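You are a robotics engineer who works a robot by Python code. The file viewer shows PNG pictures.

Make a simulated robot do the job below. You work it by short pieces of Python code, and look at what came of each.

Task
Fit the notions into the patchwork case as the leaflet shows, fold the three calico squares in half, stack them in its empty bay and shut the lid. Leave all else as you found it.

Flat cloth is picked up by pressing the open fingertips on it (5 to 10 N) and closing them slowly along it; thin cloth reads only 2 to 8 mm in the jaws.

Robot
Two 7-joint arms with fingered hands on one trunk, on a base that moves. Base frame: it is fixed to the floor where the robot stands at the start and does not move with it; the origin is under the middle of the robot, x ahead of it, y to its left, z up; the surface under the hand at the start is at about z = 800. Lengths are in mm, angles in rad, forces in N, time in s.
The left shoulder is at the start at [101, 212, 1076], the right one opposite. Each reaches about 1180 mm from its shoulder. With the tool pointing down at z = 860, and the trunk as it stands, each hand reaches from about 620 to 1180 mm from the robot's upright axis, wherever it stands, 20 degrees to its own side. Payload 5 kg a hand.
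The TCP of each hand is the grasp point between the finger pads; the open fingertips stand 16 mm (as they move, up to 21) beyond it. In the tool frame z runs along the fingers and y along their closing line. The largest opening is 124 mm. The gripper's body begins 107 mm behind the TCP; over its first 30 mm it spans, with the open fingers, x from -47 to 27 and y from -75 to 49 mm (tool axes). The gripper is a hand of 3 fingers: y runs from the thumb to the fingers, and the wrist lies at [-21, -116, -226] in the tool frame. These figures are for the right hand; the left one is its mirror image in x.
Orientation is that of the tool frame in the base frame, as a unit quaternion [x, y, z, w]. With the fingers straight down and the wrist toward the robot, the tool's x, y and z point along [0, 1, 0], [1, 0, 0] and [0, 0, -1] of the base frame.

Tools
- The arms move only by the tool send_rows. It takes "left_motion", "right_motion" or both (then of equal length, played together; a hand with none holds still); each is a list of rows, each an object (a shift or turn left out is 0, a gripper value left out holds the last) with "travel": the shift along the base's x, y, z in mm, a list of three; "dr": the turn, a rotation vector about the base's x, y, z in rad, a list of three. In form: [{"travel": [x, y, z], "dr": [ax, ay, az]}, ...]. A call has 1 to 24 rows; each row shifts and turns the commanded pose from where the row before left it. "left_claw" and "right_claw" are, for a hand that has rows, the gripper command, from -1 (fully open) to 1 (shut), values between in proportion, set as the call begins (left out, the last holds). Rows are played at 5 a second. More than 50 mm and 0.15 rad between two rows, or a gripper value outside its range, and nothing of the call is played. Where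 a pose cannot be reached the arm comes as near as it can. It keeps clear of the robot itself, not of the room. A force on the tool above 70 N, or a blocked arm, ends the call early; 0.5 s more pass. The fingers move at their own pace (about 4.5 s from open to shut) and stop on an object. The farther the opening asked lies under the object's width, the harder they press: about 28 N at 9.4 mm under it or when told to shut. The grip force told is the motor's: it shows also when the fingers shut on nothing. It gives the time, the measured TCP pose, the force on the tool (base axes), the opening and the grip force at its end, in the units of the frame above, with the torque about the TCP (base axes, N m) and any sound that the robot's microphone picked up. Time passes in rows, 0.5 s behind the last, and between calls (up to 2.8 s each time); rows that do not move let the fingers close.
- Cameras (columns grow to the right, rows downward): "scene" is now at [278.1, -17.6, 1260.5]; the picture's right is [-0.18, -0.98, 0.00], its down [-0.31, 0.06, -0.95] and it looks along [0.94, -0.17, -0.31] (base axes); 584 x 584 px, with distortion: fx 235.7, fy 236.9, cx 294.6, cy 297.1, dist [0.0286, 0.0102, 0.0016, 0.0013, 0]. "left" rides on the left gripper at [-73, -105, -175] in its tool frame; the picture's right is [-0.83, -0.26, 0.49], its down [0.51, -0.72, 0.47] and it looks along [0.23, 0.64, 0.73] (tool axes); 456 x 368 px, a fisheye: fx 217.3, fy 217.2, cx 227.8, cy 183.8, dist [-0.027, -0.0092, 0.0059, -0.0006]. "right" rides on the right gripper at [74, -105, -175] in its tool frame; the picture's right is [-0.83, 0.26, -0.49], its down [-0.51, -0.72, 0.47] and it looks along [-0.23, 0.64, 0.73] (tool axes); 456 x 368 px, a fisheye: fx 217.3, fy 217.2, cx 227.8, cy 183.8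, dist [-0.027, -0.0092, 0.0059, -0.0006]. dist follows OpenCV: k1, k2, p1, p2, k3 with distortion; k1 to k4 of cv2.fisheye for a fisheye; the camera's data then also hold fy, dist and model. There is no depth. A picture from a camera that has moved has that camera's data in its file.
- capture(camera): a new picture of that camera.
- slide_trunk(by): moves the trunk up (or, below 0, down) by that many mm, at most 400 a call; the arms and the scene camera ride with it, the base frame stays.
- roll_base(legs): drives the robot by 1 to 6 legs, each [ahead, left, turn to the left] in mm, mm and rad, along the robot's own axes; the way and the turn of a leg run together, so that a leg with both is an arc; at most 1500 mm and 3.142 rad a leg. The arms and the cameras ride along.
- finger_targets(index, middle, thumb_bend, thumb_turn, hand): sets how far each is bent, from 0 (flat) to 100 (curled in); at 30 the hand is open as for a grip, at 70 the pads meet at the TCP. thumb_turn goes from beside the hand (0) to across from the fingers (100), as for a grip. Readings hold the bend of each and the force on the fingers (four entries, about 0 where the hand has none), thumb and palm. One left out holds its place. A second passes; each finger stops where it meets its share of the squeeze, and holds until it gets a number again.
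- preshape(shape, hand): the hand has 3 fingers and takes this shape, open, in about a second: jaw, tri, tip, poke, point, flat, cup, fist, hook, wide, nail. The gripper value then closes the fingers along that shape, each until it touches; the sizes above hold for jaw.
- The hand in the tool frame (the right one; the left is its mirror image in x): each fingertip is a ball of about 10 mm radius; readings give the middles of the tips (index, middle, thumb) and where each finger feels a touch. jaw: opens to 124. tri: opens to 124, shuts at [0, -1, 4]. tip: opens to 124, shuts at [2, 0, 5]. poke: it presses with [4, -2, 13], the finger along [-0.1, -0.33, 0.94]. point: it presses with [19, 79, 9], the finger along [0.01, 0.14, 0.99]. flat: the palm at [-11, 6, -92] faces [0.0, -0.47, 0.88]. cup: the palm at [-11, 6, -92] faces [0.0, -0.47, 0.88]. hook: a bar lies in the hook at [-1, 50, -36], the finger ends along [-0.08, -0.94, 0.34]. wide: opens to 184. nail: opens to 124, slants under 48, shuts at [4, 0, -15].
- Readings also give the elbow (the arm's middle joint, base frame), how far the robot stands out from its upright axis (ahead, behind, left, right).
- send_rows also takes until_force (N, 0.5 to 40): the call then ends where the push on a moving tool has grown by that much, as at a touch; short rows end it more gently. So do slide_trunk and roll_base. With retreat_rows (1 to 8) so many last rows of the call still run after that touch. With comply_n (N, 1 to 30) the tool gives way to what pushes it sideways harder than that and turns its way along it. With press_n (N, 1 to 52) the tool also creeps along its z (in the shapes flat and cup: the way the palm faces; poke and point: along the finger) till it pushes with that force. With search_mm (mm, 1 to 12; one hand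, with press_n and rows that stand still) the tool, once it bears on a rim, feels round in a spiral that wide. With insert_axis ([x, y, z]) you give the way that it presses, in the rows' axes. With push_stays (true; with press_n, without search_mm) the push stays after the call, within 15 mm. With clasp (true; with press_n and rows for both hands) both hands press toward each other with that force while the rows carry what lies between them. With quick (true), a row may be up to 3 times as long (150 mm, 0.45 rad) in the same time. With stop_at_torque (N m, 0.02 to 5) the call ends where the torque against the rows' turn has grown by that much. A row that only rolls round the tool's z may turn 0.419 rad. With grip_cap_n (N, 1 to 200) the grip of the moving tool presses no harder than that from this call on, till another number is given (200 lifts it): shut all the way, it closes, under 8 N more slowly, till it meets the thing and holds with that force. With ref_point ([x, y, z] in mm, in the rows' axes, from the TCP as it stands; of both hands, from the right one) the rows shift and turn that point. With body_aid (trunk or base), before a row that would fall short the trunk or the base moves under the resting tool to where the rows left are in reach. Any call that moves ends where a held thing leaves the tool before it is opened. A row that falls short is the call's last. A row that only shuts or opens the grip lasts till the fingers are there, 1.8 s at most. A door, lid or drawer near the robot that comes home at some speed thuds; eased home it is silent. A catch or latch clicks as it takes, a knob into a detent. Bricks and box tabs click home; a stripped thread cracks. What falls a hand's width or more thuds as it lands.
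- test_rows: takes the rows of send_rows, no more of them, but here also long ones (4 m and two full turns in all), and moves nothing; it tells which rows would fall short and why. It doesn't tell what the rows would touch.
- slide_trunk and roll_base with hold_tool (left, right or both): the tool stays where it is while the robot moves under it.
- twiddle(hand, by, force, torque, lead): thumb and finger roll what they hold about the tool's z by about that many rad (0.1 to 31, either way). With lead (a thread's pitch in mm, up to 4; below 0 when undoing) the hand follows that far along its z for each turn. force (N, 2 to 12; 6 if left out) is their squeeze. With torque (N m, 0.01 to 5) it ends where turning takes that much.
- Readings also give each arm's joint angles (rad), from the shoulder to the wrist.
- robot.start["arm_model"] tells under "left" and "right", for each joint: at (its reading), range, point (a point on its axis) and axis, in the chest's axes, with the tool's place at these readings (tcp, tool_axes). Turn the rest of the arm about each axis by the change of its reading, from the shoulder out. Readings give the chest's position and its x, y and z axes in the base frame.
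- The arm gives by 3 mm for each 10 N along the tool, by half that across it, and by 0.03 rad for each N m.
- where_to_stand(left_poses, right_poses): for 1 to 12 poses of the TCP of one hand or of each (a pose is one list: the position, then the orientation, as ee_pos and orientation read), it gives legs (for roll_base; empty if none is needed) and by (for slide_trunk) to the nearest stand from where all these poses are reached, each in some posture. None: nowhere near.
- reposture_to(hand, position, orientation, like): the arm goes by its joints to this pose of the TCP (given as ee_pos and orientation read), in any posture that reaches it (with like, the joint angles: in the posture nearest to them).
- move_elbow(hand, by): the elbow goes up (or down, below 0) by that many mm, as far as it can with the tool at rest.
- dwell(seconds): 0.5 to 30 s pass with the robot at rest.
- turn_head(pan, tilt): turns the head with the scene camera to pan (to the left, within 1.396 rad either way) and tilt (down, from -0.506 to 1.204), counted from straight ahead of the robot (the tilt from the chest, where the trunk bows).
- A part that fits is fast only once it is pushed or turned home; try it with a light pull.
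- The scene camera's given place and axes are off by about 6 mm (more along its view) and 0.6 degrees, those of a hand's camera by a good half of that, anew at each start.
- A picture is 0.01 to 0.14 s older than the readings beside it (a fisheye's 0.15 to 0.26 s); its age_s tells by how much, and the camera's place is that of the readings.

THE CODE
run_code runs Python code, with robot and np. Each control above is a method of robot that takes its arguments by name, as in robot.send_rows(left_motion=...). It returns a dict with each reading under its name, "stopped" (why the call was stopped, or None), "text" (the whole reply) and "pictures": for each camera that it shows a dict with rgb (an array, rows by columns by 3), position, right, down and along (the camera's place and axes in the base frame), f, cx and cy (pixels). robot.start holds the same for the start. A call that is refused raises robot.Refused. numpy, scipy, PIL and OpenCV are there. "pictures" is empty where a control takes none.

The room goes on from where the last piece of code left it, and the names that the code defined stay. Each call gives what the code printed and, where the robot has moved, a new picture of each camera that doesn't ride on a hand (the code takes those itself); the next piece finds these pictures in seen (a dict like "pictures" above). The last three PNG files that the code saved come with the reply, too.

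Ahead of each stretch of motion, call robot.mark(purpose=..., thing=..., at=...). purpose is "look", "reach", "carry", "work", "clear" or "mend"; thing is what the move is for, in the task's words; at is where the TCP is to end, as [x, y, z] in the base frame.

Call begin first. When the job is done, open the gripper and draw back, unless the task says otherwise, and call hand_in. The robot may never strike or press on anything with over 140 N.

Request:
begin()

```text
The code runs in /workdir/runs/start0.
t: 0.0
left_ee_pos: [729.8, 142.1, 1080.6]
left_orientation: [0.708, 0.706, -0.001, 0.001]
left_wrist_force: [0.0, 0.0, 0.0]
left_ft_torque: [0.0, 0.0, 0.0]
left_opening: 123.8
left_grip_force: 0.0
left_shape: jaw
left_bend: [30.0, 30.0, 30.0, 97.0]
left_finger forces: [0.0, 0.0, 0.0, 0.0, 0.0, 0.0]
left_fingertips: [[-9.9, 71.3, 3.9], [16.0, 71.9, 4.1], [1.1, -72.7, 2.0]]
left_joint angles: [2.295, 0.805, -1.15, 1.984, 1.222, -1.712, 1.072]
left_elbow: [454.0, 534.0, 1121.0]
right_ee_pos: [578.1, -332.4, 1121.0]
right_orientation: [0.708, 0.706, 0.0, 0.004]
right_wrist_force: [0.0, 0.0, 0.0]
right_ft_torque: [0.0, 0.0, 0.0]
right_opening: 123.8
right_grip_force: 0.1
right_shape: jaw
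right_bend: [30.0, 30.0, 30.0, 97.0]
right_finger forces: [0.0, 0.0, 0.0, 0.1, 0.0, 0.0]
right_fingertips: [[9.2, 71.7, 4.1], [-15.2, 72.2, 5.2], [-0.4, -72.2, 2.4]]
right_joint angles: [0.731, 2.073, 0.347, 2.229, 1.761, -1.115, 0.84]
right_elbow: [112.9, -624.9, 1319.9]
trunk travel left (down, up): [-265.0, 299.0]
robot x, y, heading: [-4.1, -2.4, 0.001]
stands out: [830.0, 300.0, 620.0, 720.0]
chest position: [85.1, 0.1, 1088.3]
chest axes: [[0.8022, 0.0, -0.597], [-0.0001, 1.0, 0.0], [0.597, 0.0, 0.8022]]
head pan, tilt: [-0.18, 0.316]
at 0 s; pictures: scene
```

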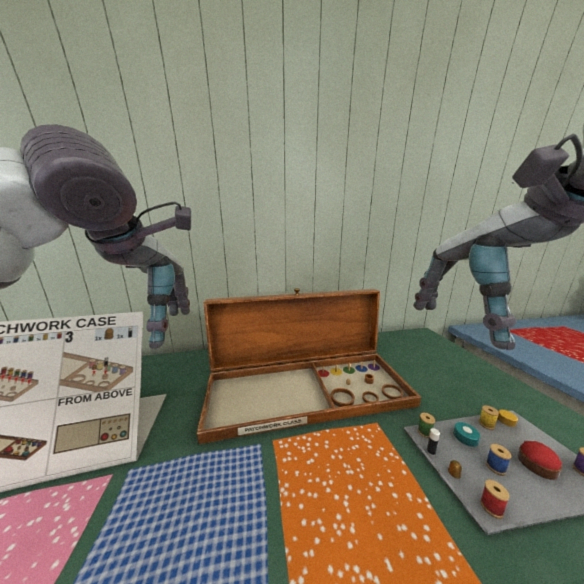

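```python
from PIL import Image
import cv2, json
print(robot.start.keys())
def sv(p,name,scale=2):
    im=Image.fromarray(p['rgb']); im=im.resize((im.width*scale,im.height*scale),Image.LANCZOS); im.save(name)
for c in ['scene','left','right']:
    r=robot.capture(camera=c)
    p=r['pictures'][c]
    print({k:v for k,v in p.items() if k!='rgb'})
    sv(p,c+'.png')
print(r.keys())
print(robot.start['arm_model'])
```

```text
dict_keys(['stopped', 'text', 't', 'left_ee_pos', 'left_orientation', 'left_wrist_force', 'left_ft_torque', 'left_opening', 'left_grip_force', 'left_shape', 'left_bend', 'left_finger forces', 'left_fingertips', 'left_joint angles', 'left_elbow', 'right_ee_pos', 'right_orientation', 'right_wrist_force', 'right_ft_torque', 'right_opening', 'right_grip_force', 'right_shape', 'right_bend', 'right_finger forces', 'right_fingertips', 'right_joint angles', 'right_elbow', 'trunk travel left (down, up)', 'robot x, y, heading', 'stands out', 'chest position', 'chest axes', 'head pan, tilt', 'pictures', 'arm_model'])
{'position': array([ 278.1,  -17.6, 1260.5]), 'right': array([-0.1779, -0.984 ,  0.    ]), 'down': array([-0.3058,  0.0553, -0.9505]), 'along': array([ 0.9353, -0.1691, -0.3107]), 'f': 235.7, 'cx': 294.6, 'cy': 297.1, 'fy': 236.9, 'dist': array([0.0286, 0.0102, 0.0016, 0.0013, 0.    ]), 'model': 'radial', 'age_s': 0.018}
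{'position': array([ 623.4,   68.7, 1255.9]), 'right': array([-0.2655, -0.8301, -0.4905]), 'down': array([-0.7189,  0.5095, -0.473 ]), 'along': array([ 0.6425,  0.2271, -0.732 ]), 'f': 217.3, 'cx': 227.8, 'cy': 183.8, 'fy': 217.2, 'dist': array([-0.027 , -0.0092,  0.0059, -0.0006]), 'model': 'fisheye', 'age_s': 0.246}
{'position': array([ 472.6, -256.8, 1294.8]), 'right': array([ 0.2556, -0.8284,  0.4984]), 'down': array([-0.7217, -0.5065, -0.4717]), 'along': array([ 0.6433, -0.2392, -0.7273]), 'f': 217.3, 'cx': 227.8, 'cy': 183.8, 'fy': 217.2, 'dist': array([-0.027 , -0.0092,  0.0059, -0.0006]), 'model': 'fisheye', 'age_s': 0.219}
dict_keys(['stopped', 'text', 'taken', 'pictures'])
{'left': {'at': [2.29528, 0.8046, -1.15017, 1.98496, 1.22208, -1.71252, 1.07198], 'range': [[-1.15192, 2.96706], [-0.40143, 2.56563], [-2.56563, 2.56563], [0.03491, 2.51327], [-2.86234, 2.86234], [-2.00713, 2.00713], [-3.00197, 3.00197]], 'point': [[20.0, 127.9, 0.0], [20.0, 211.7, 0.0], [94.5, 315.1, 66.0], [276.4, 533.7, 246.5], [295.8, 425.4, 342.1], [294.1, 164.3, 490.5], [346.9, 164.1, 475.0]], 'axis': [[0.0, -1.0, 0.0], [-0.6628, 0.0, 0.7488], [-0.5192, -0.7205, -0.4596], [0.8253, -0.2831, -0.4886], [0.0058, 0.8694, -0.494], [-0.2486, -0.4772, -0.8429], [-0.9597, 0.0037, 0.281]], 'slides': [False, False, False, False, False, False, False], 'tcp': [521.5, 142.1, 378.8], 'tool_axes': [[0.0039, 1.0, 0.0002], [0.802, -0.0032, 0.5973], [0.5973, -0.0022, -0.802]]}, 'right': {'at': [0.73059, 2.07415, 0.34784, 2.22861, 1.76069, -1.11492, 0.83881], 'range': [[-1.15192, 2.96706], [-0.40143, 2.56563], [-2.56563, 2.56563], [0.03491, 2.51327], [-2.86234, 2.86234], [-2.00713, 2.00713], [-3.00197, 3.00197]], 'point': [[20.0, -128.0, 0.0], [20.0, -211.7, 0.0], [-26.2, -337.5, 51.6], [-116.0, -624.9, 202.4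], [-30.4, -552.1, 295.2], [147.8, -352.2, 431.2], [200.6, -352.6, 415.9]], 'axis': [[0.0, -1.0, 0.0], [-0.7447, 0.0, -0.6674], [-0.3219, -0.8759, 0.3593], [-0.8034, 0.4535, 0.3858], [0.5932, 0.6656, 0.4528], [0.2022, -0.6676, 0.7165], [0.9608, -0.0065, -0.2771]], 'slides': [False, False, False, False, False, False, False], 'tcp': [375.9, -332.5, 320.4], 'tool_axes': [[0.0059, 1.0, -0.0027], [0.7996, -0.0031, 0.6006], [0.6005, -0.0057, -0.7996]]}}
at 0 s; pictures: scene.png, left.png, right.png
```

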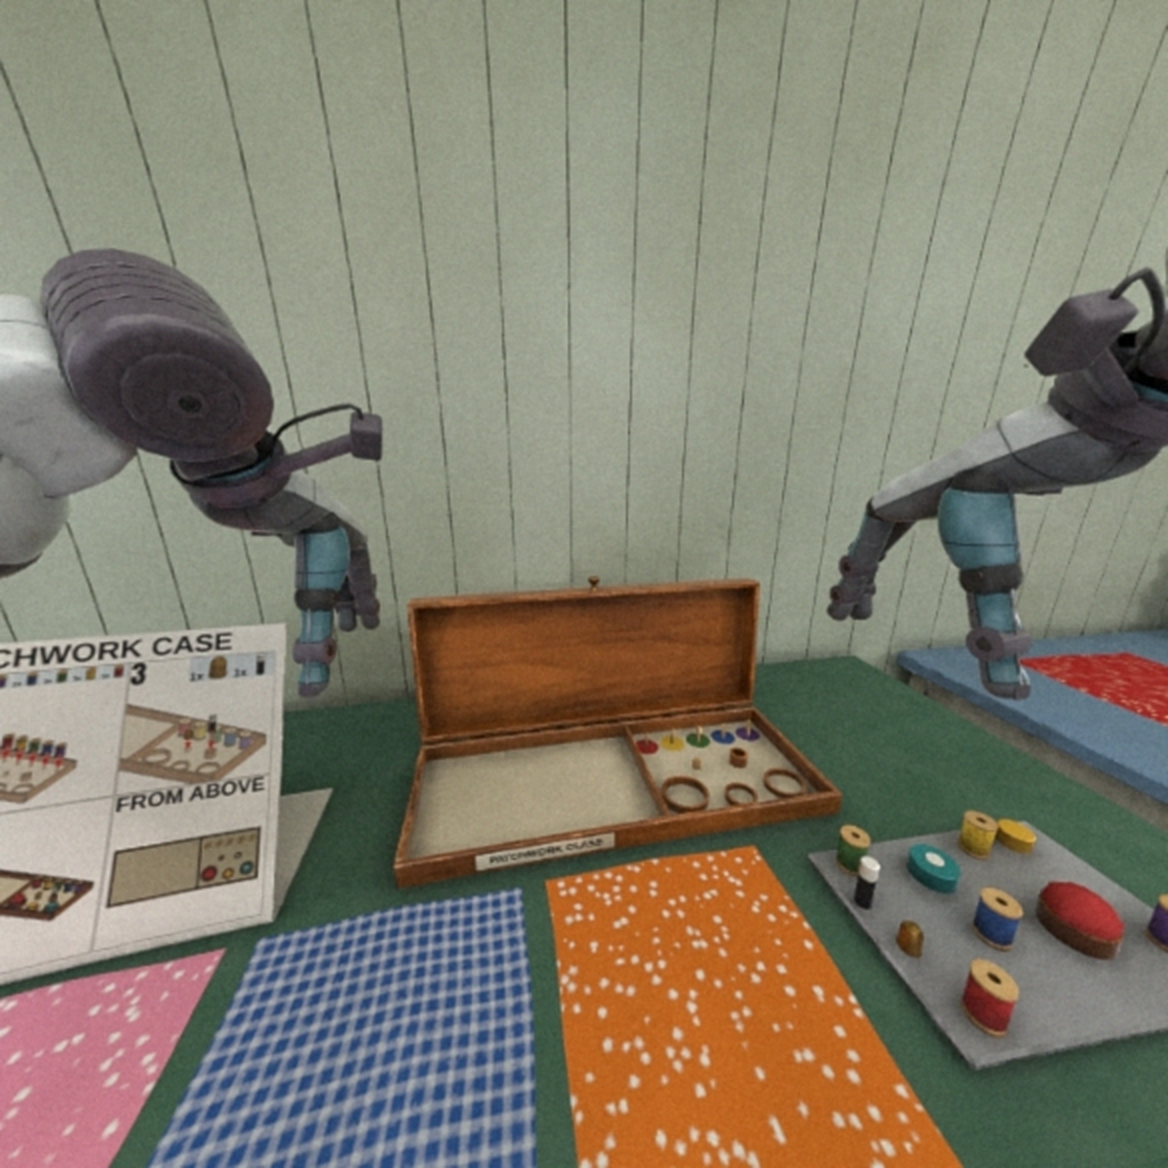

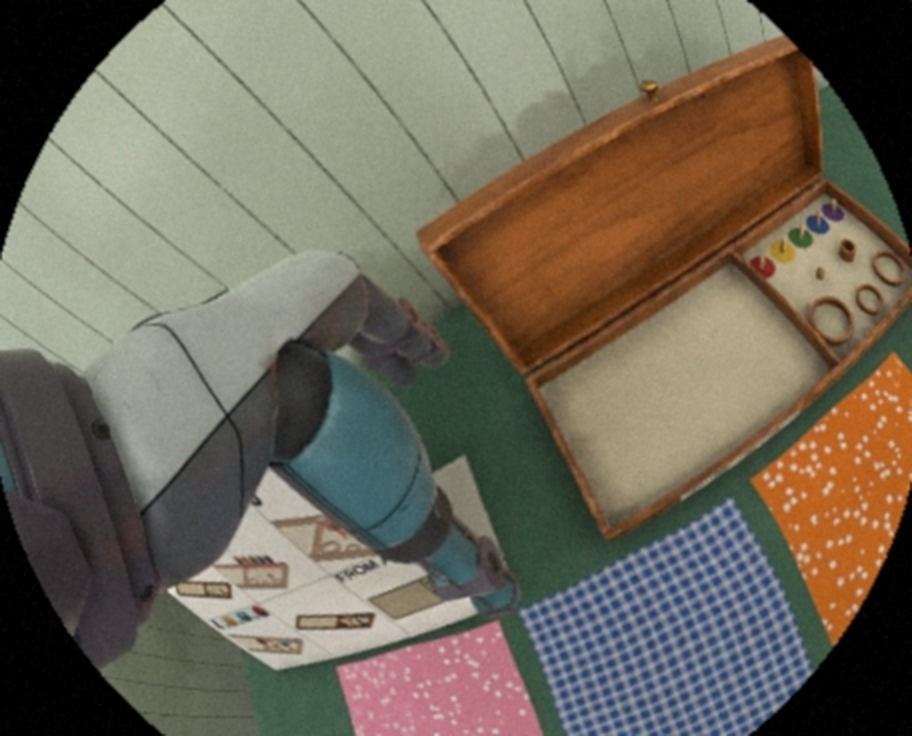

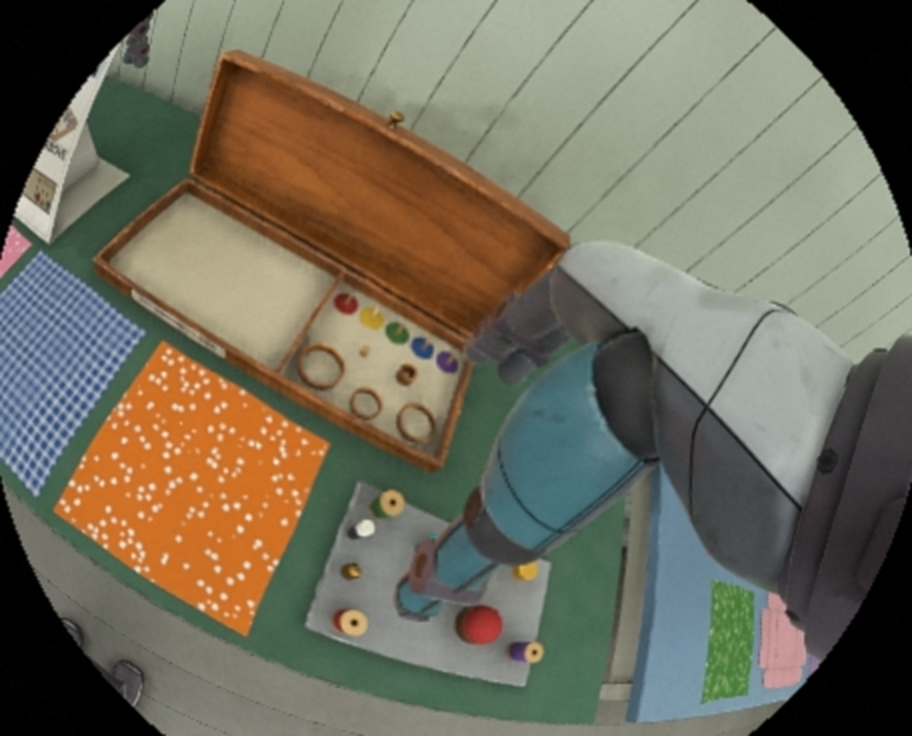

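```python
robot.mark(purpose="look", thing="leaflet", at=[729.8,142.1,1080.6])
r=robot.turn_head(pan=0.5, tilt=0.6)
print(r['text'])
p=robot.capture(camera='scene')['pictures']['scene']; S1=p
print({k:v for k,v in p.items() if k!='rgb'})
sv(p,'scene.png')
```

```text
t: 1.4
left_ee_pos: [729.8, 142.1, 1080.6]
left_orientation: [0.708, 0.706, -0.001, 0.001]
left_wrist_force: [-0.1, 0.0, -0.1]
left_ft_torque: [0.0, -0.02, 0.0]
left_opening: 123.8
left_grip_force: 0.1
left_shape: jaw
left_bend: [30.0, 30.0, 30.0, 97.0]
left_finger forces: [0.1, 0.0, 0.1, 0.0, 0.1, 0.1]
left_fingertips: [[-9.9, 71.3, 3.9], [16.0, 71.9, 4.1], [1.1, -72.7, 2.0]]
left_joint angles: [2.295, 0.805, -1.15, 1.984, 1.222, -1.712, 1.072]
left_elbow: [454.0, 534.0, 1121.0]
right_ee_pos: [578.1, -332.4, 1121.0]
right_orientation: [0.708, 0.706, 0.0, 0.004]
right_wrist_force: [0.0, 0.0, -0.1]
right_ft_torque: [0.01, 0.0, 0.0]
right_opening: 123.8
right_grip_force: 0.0
right_shape: jaw
right_bend: [30.0, 30.0, 30.0, 97.0]
right_finger forces: [0.0, 0.1, 0.1, 0.0, 0.1, 0.0]
right_fingertips: [[9.2, 71.7, 4.1], [-15.2, 72.2, 5.2], [-0.4, -72.2, 2.4]]
right_joint angles: [0.731, 2.073, 0.347, 2.229, 1.761, -1.115, 0.84]
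right_elbow: [112.9, -624.9, 1319.9]
trunk travel left (down, up): [-265.0, 299.0]
robot x, y, heading: [-4.1, -2.4, 0.001]
stands out: [830.0, 300.0, 620.0, 720.0]
chest position: [85.1, 0.1, 1088.3]
chest axes: [[0.8022, 0.0, -0.597], [-0.0001, 1.0, 0.0], [0.597, 0.0, 0.8022]]
head pan, tilt: [0.499, 0.6]
{'position': array([ 262.6,   44.6, 1233. ]), 'right': array([ 0.4789, -0.8779,  0.    ]), 'down': array([-0.4966, -0.2709, -0.8246]), 'along': array([ 0.7239,  0.3949, -0.5657]), 'f': 235.7, 'cx': 294.6, 'cy': 297.1, 'fy': 236.9, 'dist': array([0.0286, 0.0102, 0.0016, 0.0013, 0.    ]), 'model': 'radial', 'age_s': 0.035}
at 1 s; pictures: scene, scene.png
```

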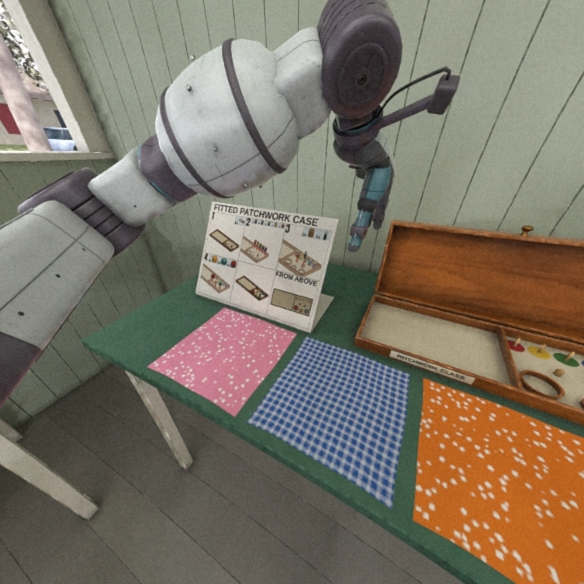

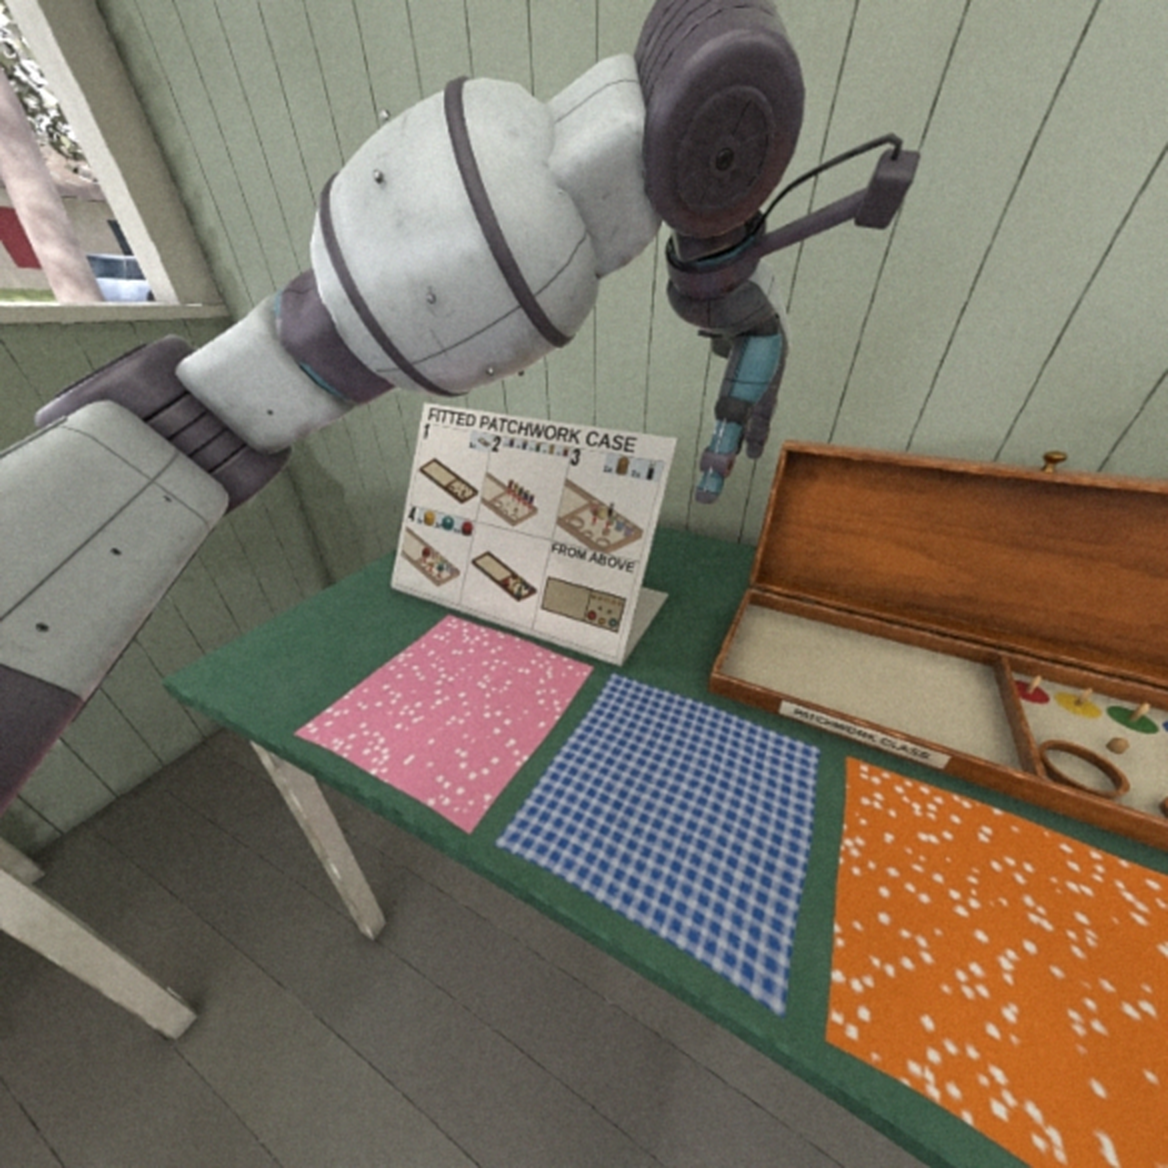

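```python
def cap(c,n=6):
    ims=[]
    for i in range(n):
        p=robot.capture(camera=c)['pictures'][c]; ims.append(p['rgb'].astype(np.float32))
    p=dict(p); p['rgb']=np.clip(np.mean(ims,0)+.5,0,255).astype(np.uint8); p['sd']=np.std(ims,0).mean()
    return p
def crop(p,box,name,scale=6):
    im=Image.fromarray(p['rgb']).crop(box); im=im.resize((im.width*scale,im.height*scale),Image.BICUBIC); im.save(name)
S1=cap('scene',10); print(S1['sd'])
crop(S1,(190,195,345,340),'a.png',8)
S0=robot.start['pictures']['scene']
crop(S0,(0,305,150,495),'b.png',6)
```

```text
2.3879788
at 1 s; pictures: a.png, b.png
```

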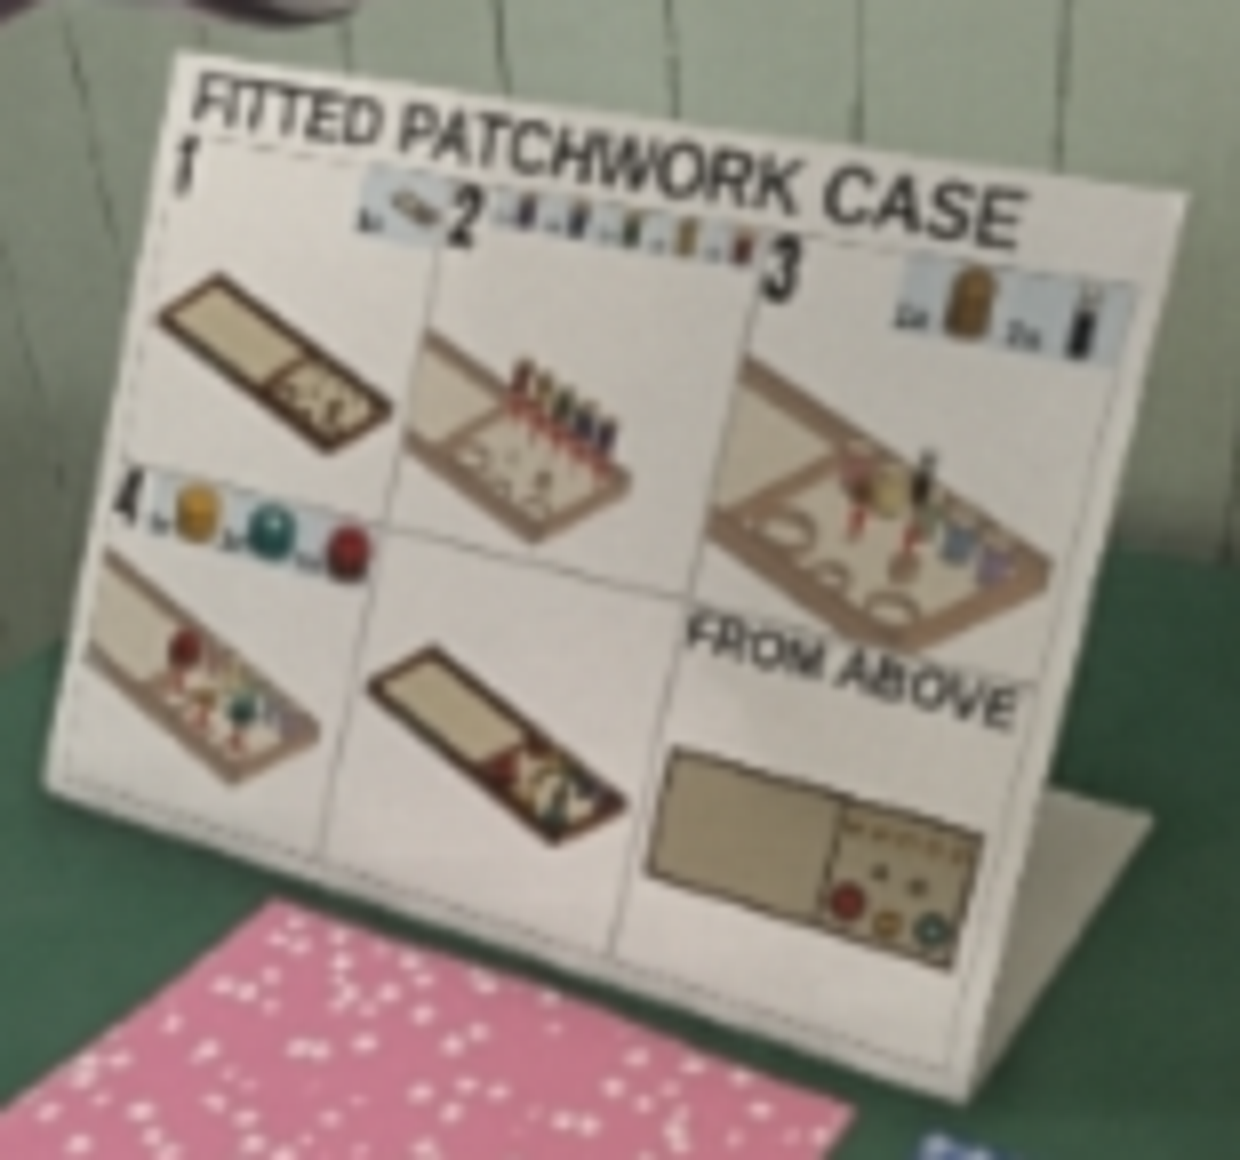

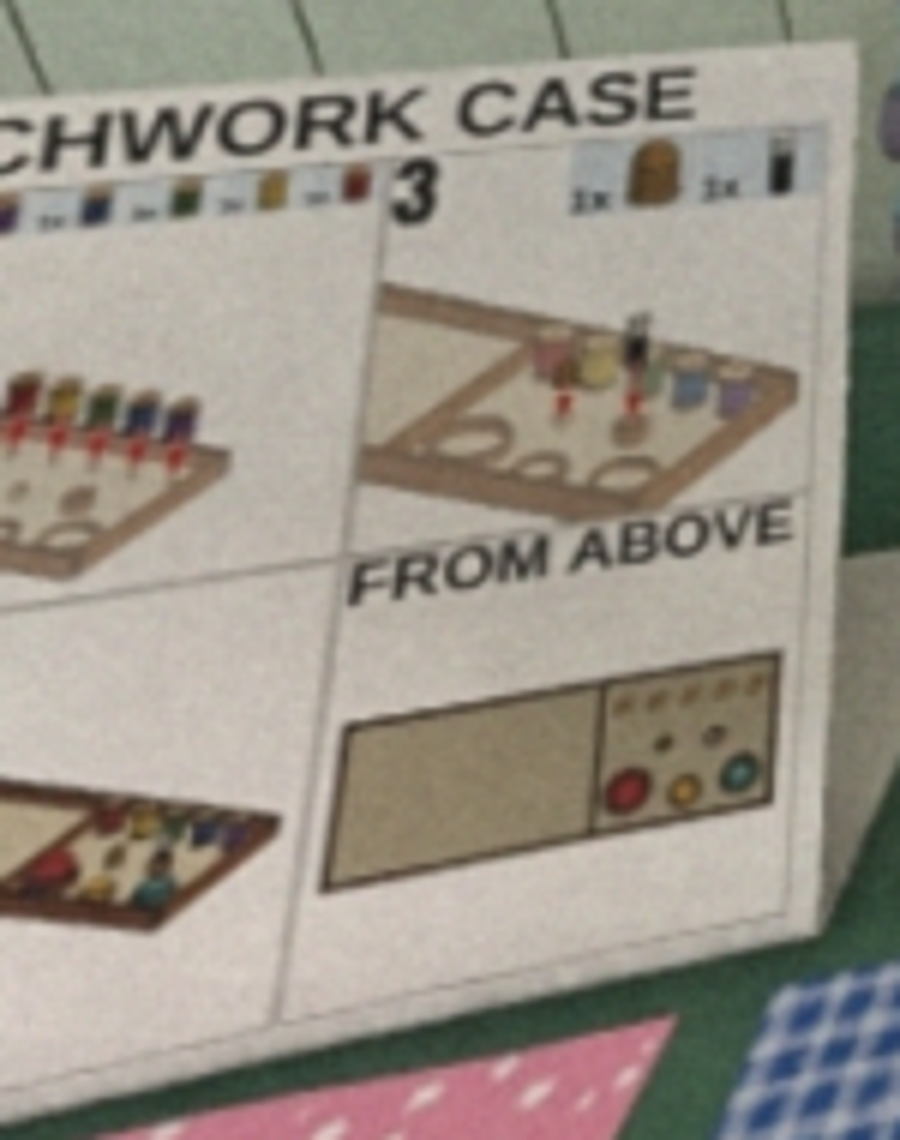

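```python
L0=cap('left',8); R0=cap('right',8)
robot.mark(purpose="look", thing="notions and patchwork case", at=[578.1,-332.4,1121.0])
r=robot.turn_head(pan=-0.5, tilt=0.75)
S2=cap('scene',10)
print({k:v for k,v in S2.items() if k!='rgb'})
sv(S2,'scene.png')
```

```text
{'position': array([ 257.4,  -41.7, 1219.5]), 'right': array([-0.4779, -0.8784,  0.    ]), 'down': array([-0.5986,  0.3256, -0.7319]), 'along': array([ 0.6429, -0.3497, -0.6814]), 'f': 235.7, 'cx': 294.6, 'cy': 297.1, 'fy': 236.9, 'dist': array([0.0286, 0.0102, 0.0016, 0.0013, 0.    ]), 'model': 'radial', 'age_s': 0.039, 'sd': np.float32(2.386439)}
at 3 s; pictures: scene, scene.png
```

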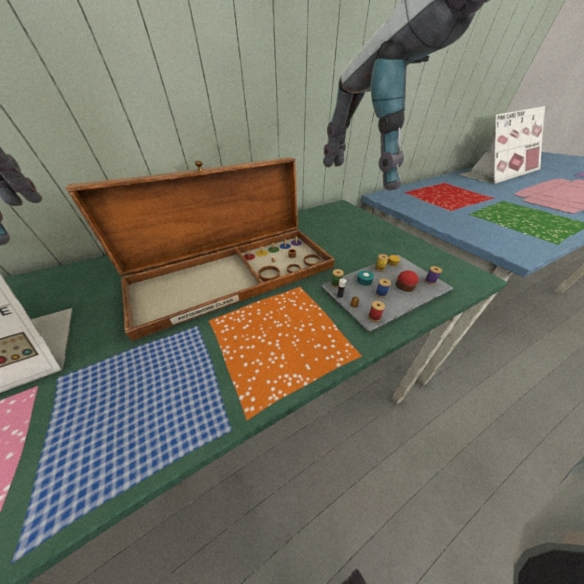

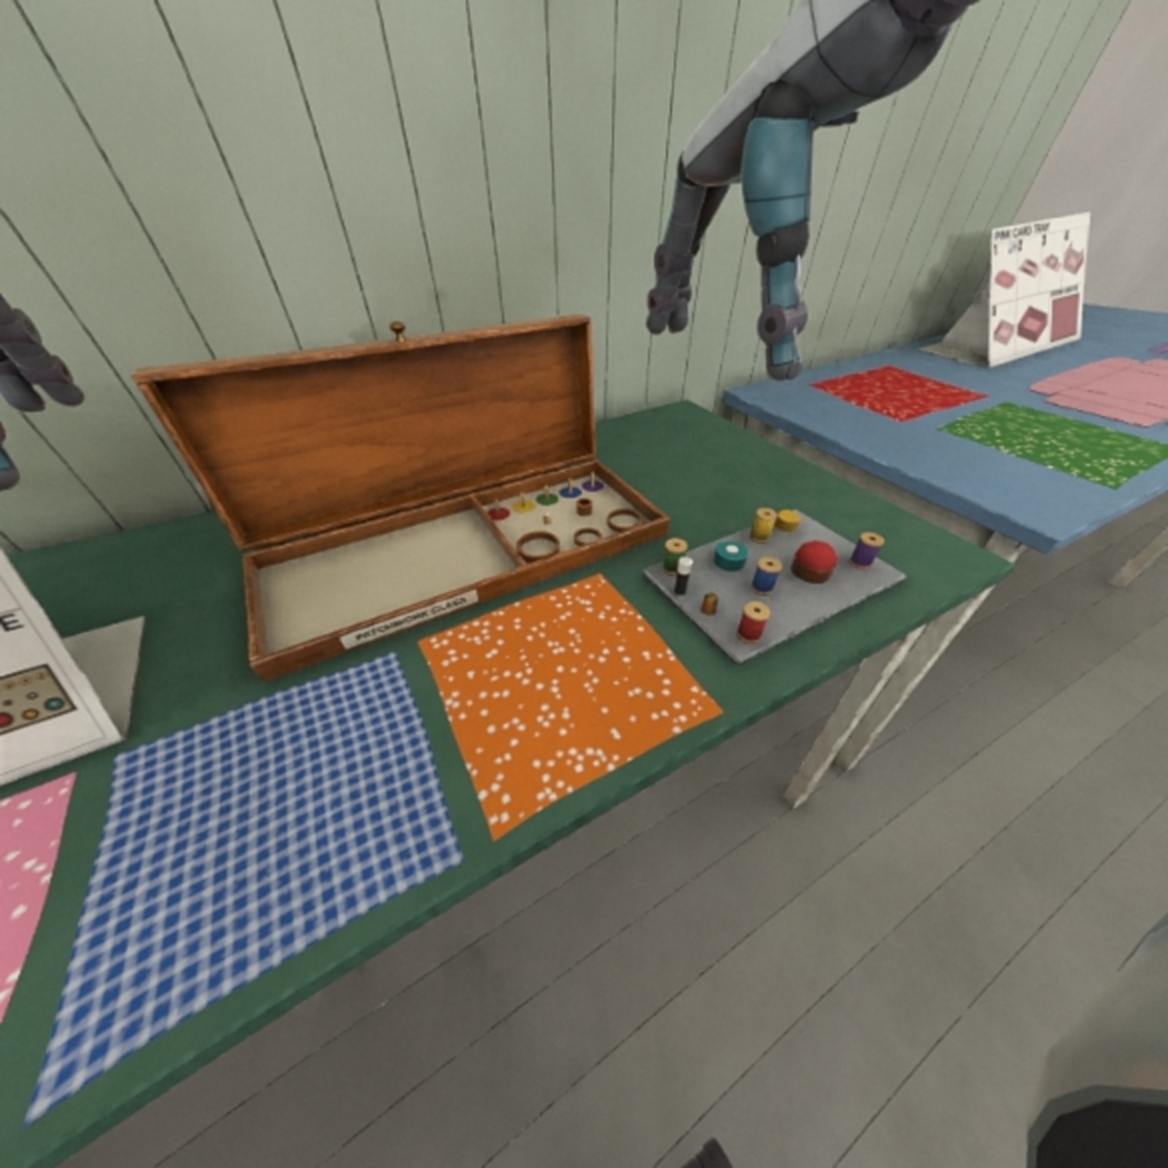

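```python
from scipy.spatial.transform import Rotation as Rot
from scipy.optimize import least_squares
from PIL import ImageDraw
def KD(p):
    return np.array([[p['f'],0,p['cx']],[0,p['fy'],p['cy']],[0,0,1.]]), np.array(p['dist'],float)
def RM(p):
    M=np.array([p['right'],p['down'],p['along']],float)
    u,s,vt=np.linalg.svd(M); return u@vt
def proj(p,P):
    P=np.asarray(P,float); sh=P.shape[:-1]; P=P.reshape(-1,3)
    c=(P-p['position'])@RM(p).T
    K,D=KD(p)
    if p['model']=='fisheye':
        r=np.hypot(c[:,0],c[:,1]); th=np.arctan2(r,c[:,2])
        td=th*(1+D[0]*th**2+D[1]*th**4+D[2]*th**6+D[3]*th**8)
        s=td/np.maximum(r,1e-9); x=c[:,0]*s; y=c[:,1]*s
    else:
        z=np.maximum(c[:,2],1e-3)
        a=c[:,0]/z; b=c[:,1]/z; r2=a*a+b*b; k=1+D[0]*r2+D[1]*r2**2+D[4]*r2**3
        x=a*k+2*D[2]*a*b+D[3]*(r2+2*a*a); y=b*k+D[2]*(r2+2*b*b)+2*D[3]*a*b
    return np.stack([K[0,0]*x+K[0,2],K[1,1]*y+K[1,2]],-1).reshape(*sh,2)
def ray(p,uv):
    K,D=KD(p); uv=np.array(uv,float).reshape(1,1,2)
    if p['model']=='fisheye':
        x=(uv[0,0,0]-K[0,2])/K[0,0]; y=(uv[0,0,1]-K[1,2])/K[1,1]; td=np.hypot(x,y); th=td
        for i in range(30): th=td/(1+D[0]*th**2+D[1]*th**4+D[2]*th**6+D[3]*th**8)
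        d=np.array([np.sin(th)*x/td,np.sin(th)*y/td,np.cos(th)])
    else:
        n=cv2.undistortPointsIter(uv,K,D,None,None,(3,100,1e-9))[0,0]; d=np.array([n[0],n[1],1]); d/=np.linalg.norm(d)
    return RM(p).T@d
def onz(p,uv,z):
    d=ray(p,uv); o=np.array(p['position']); return o+d*(z-o[2])/d[2]
def tri(obs):
    A=np.zeros((3,3)); b=np.zeros(3)
    for p,uv in obs:
        d=ray(p,uv); M=np.eye(3)-np.outer(d,d); A+=M; b+=M@p['position']
    X=np.linalg.solve(A,b)
    return X,[np.round(proj(p,X)-np.array(uv),1) for p,uv in obs]
def top(p,xr,yr,z,res,name=None,grid=50,marks=None):
    # up=+x, left=+y
    xs=np.arange(xr[1],xr[0],-res); ys=np.arange(yr[1],yr[0],-res)
    X,Y=np.meshgrid(xs,ys,indexing='ij'); P=np.stack([X,Y,np.full_like(X,z,dtype=float)],-1)
    uv=proj(p,P).astype(np.float32)
    im=cv2.remap(p['rgb'],uv[...,0],uv[...,1],cv2.INTER_CUBIC)
    if name:
        I=Image.fromarray(im); d=ImageDraw.Draw(I,'RGBA')
        if grid:
            for x in np.arange(np.ceil(xr[0]/grid)*grid,xr[1],grid):
                v=(xr[1]-x)/res; d.line([(0,v),(I.width,v)],fill=(255,255,255,70)); d.text((2,v-11),str(int(x)),fill=(255,255,0,255))
            for y in np.arange(np.ceil(yr[0]/grid)*grid,yr[1],grid):
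                u=(yr[1]-y)/res; d.line([(u,0),(u,I.height)],fill=(255,255,255,70)); d.text((u+2,2),str(int(y)),fill=(255,255,0,255))
        for m in (marks or []):
            u=(yr[1]-m[1])/res; v=(xr[1]-m[0])/res
            d.line([(u-5,v),(u+5,v)],fill=(0,255,255,255)); d.line([(u,v-5),(u,v+5)],fill=(0,255,255,255))
            if len(m)>2:
                rr=m[2]/res; d.ellipse([u-rr,v-rr,u+rr,v+rr],outline=(0,255,255,255))
        I.save(name)
    return im
top(S2,(350,1000),(-700,400),800,1.0,'a.png')
top(R0,(350,1000),(-700,400),800,1.0,'b.png')
top(S1,(350,1000),(-400,800),800,1.0,'c.png')
```

```text
at 3 s; pictures: a.png, b.png, c.png
```

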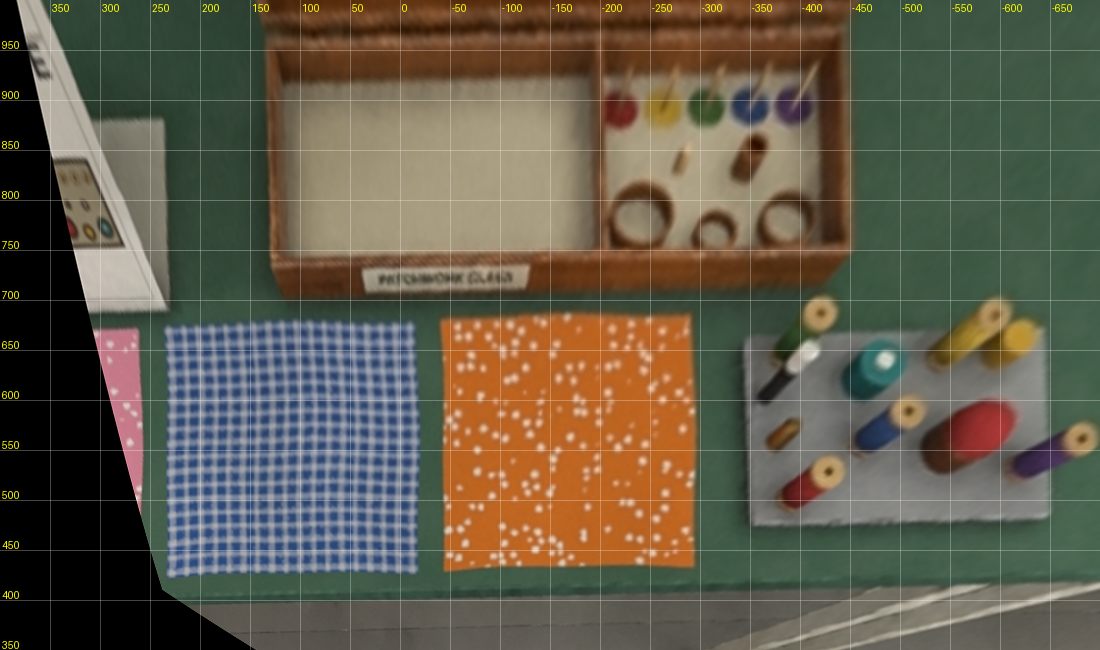

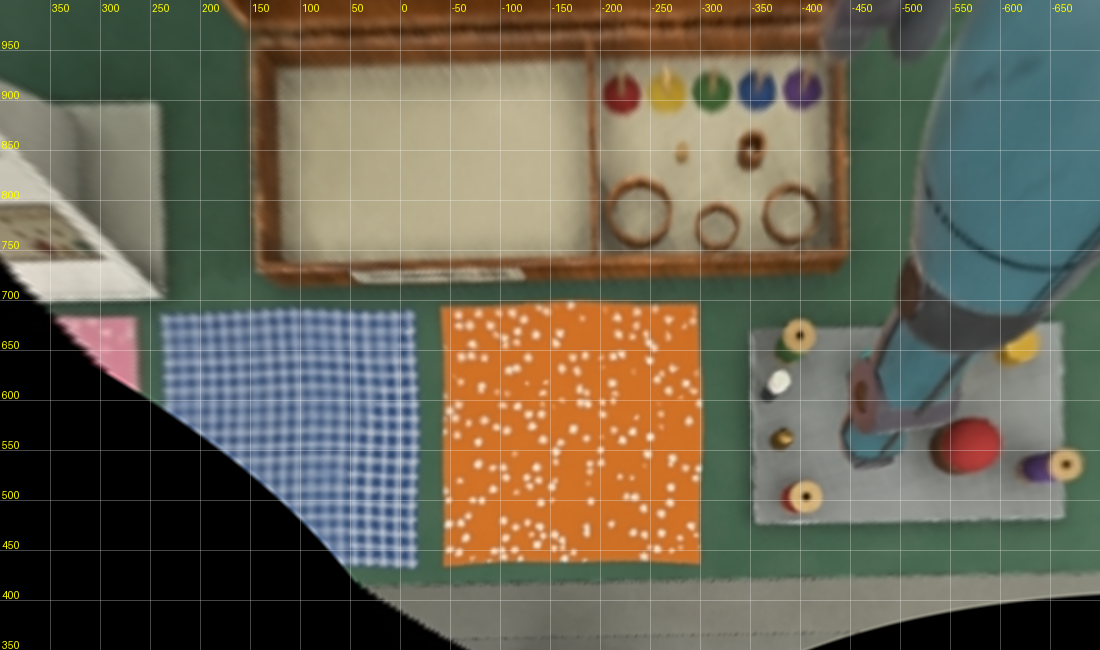

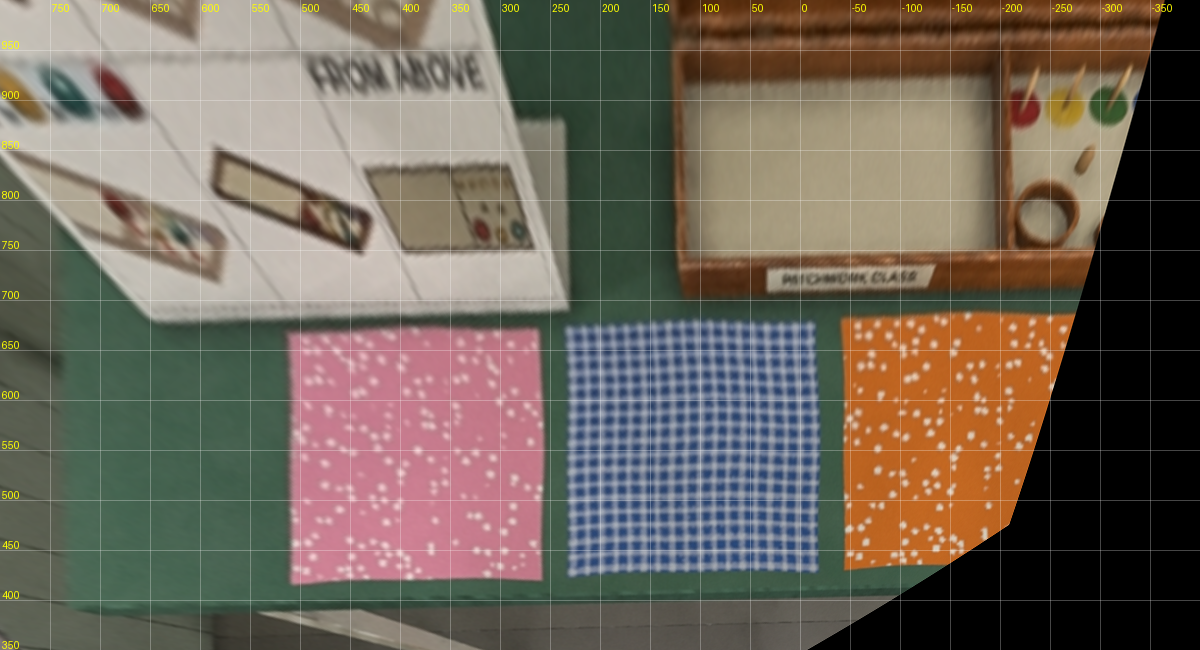

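```python
def cropg(p,box,name,scale=8,step=10,pts=None,lines=None):
    im=Image.fromarray(p['rgb']).crop(box); im=im.resize((im.width*scale,im.height*scale),Image.BICUBIC)
    d=ImageDraw.Draw(im,'RGBA')
    f=lambda u,v:((u-box[0]+.5)*scale,(v-box[1]+.5)*scale)
    if step:
        for u in range((box[0]//step+1)*step,box[2],step):
            x=f(u,0)[0]; d.line([(x,0),(x,8)],fill=(255,255,0,255)); d.text((x+2,8),str(u),fill=(255,255,0,255))
        for v in range((box[1]//step+1)*step,box[3],step):
            y=f(0,v)[1]; d.line([(0,y),(8,y)],fill=(255,255,0,255)); d.text((10,y-5),str(v),fill=(255,255,0,255))
    for q in (pts if pts is not None else []):
        x,y=f(*q); d.line([(x-5,y),(x+5,y)],fill=(0,255,255,255)); d.line([(x,y-5),(x,y+5)],fill=(0,255,255,255))
    for L in (lines or []):
        d.line([f(*q) for q in L],fill=(0,255,255,200))
    im.save(name)
cropg(S2,(225,215,465,340),'a.png',6)
cropg(R0,(130,120,290,350),'b.png',6)
cropg(S0,(300,345,584,545),'c.png',5)
```

```text
at 3 s; pictures: a.png, b.png, c.png
```

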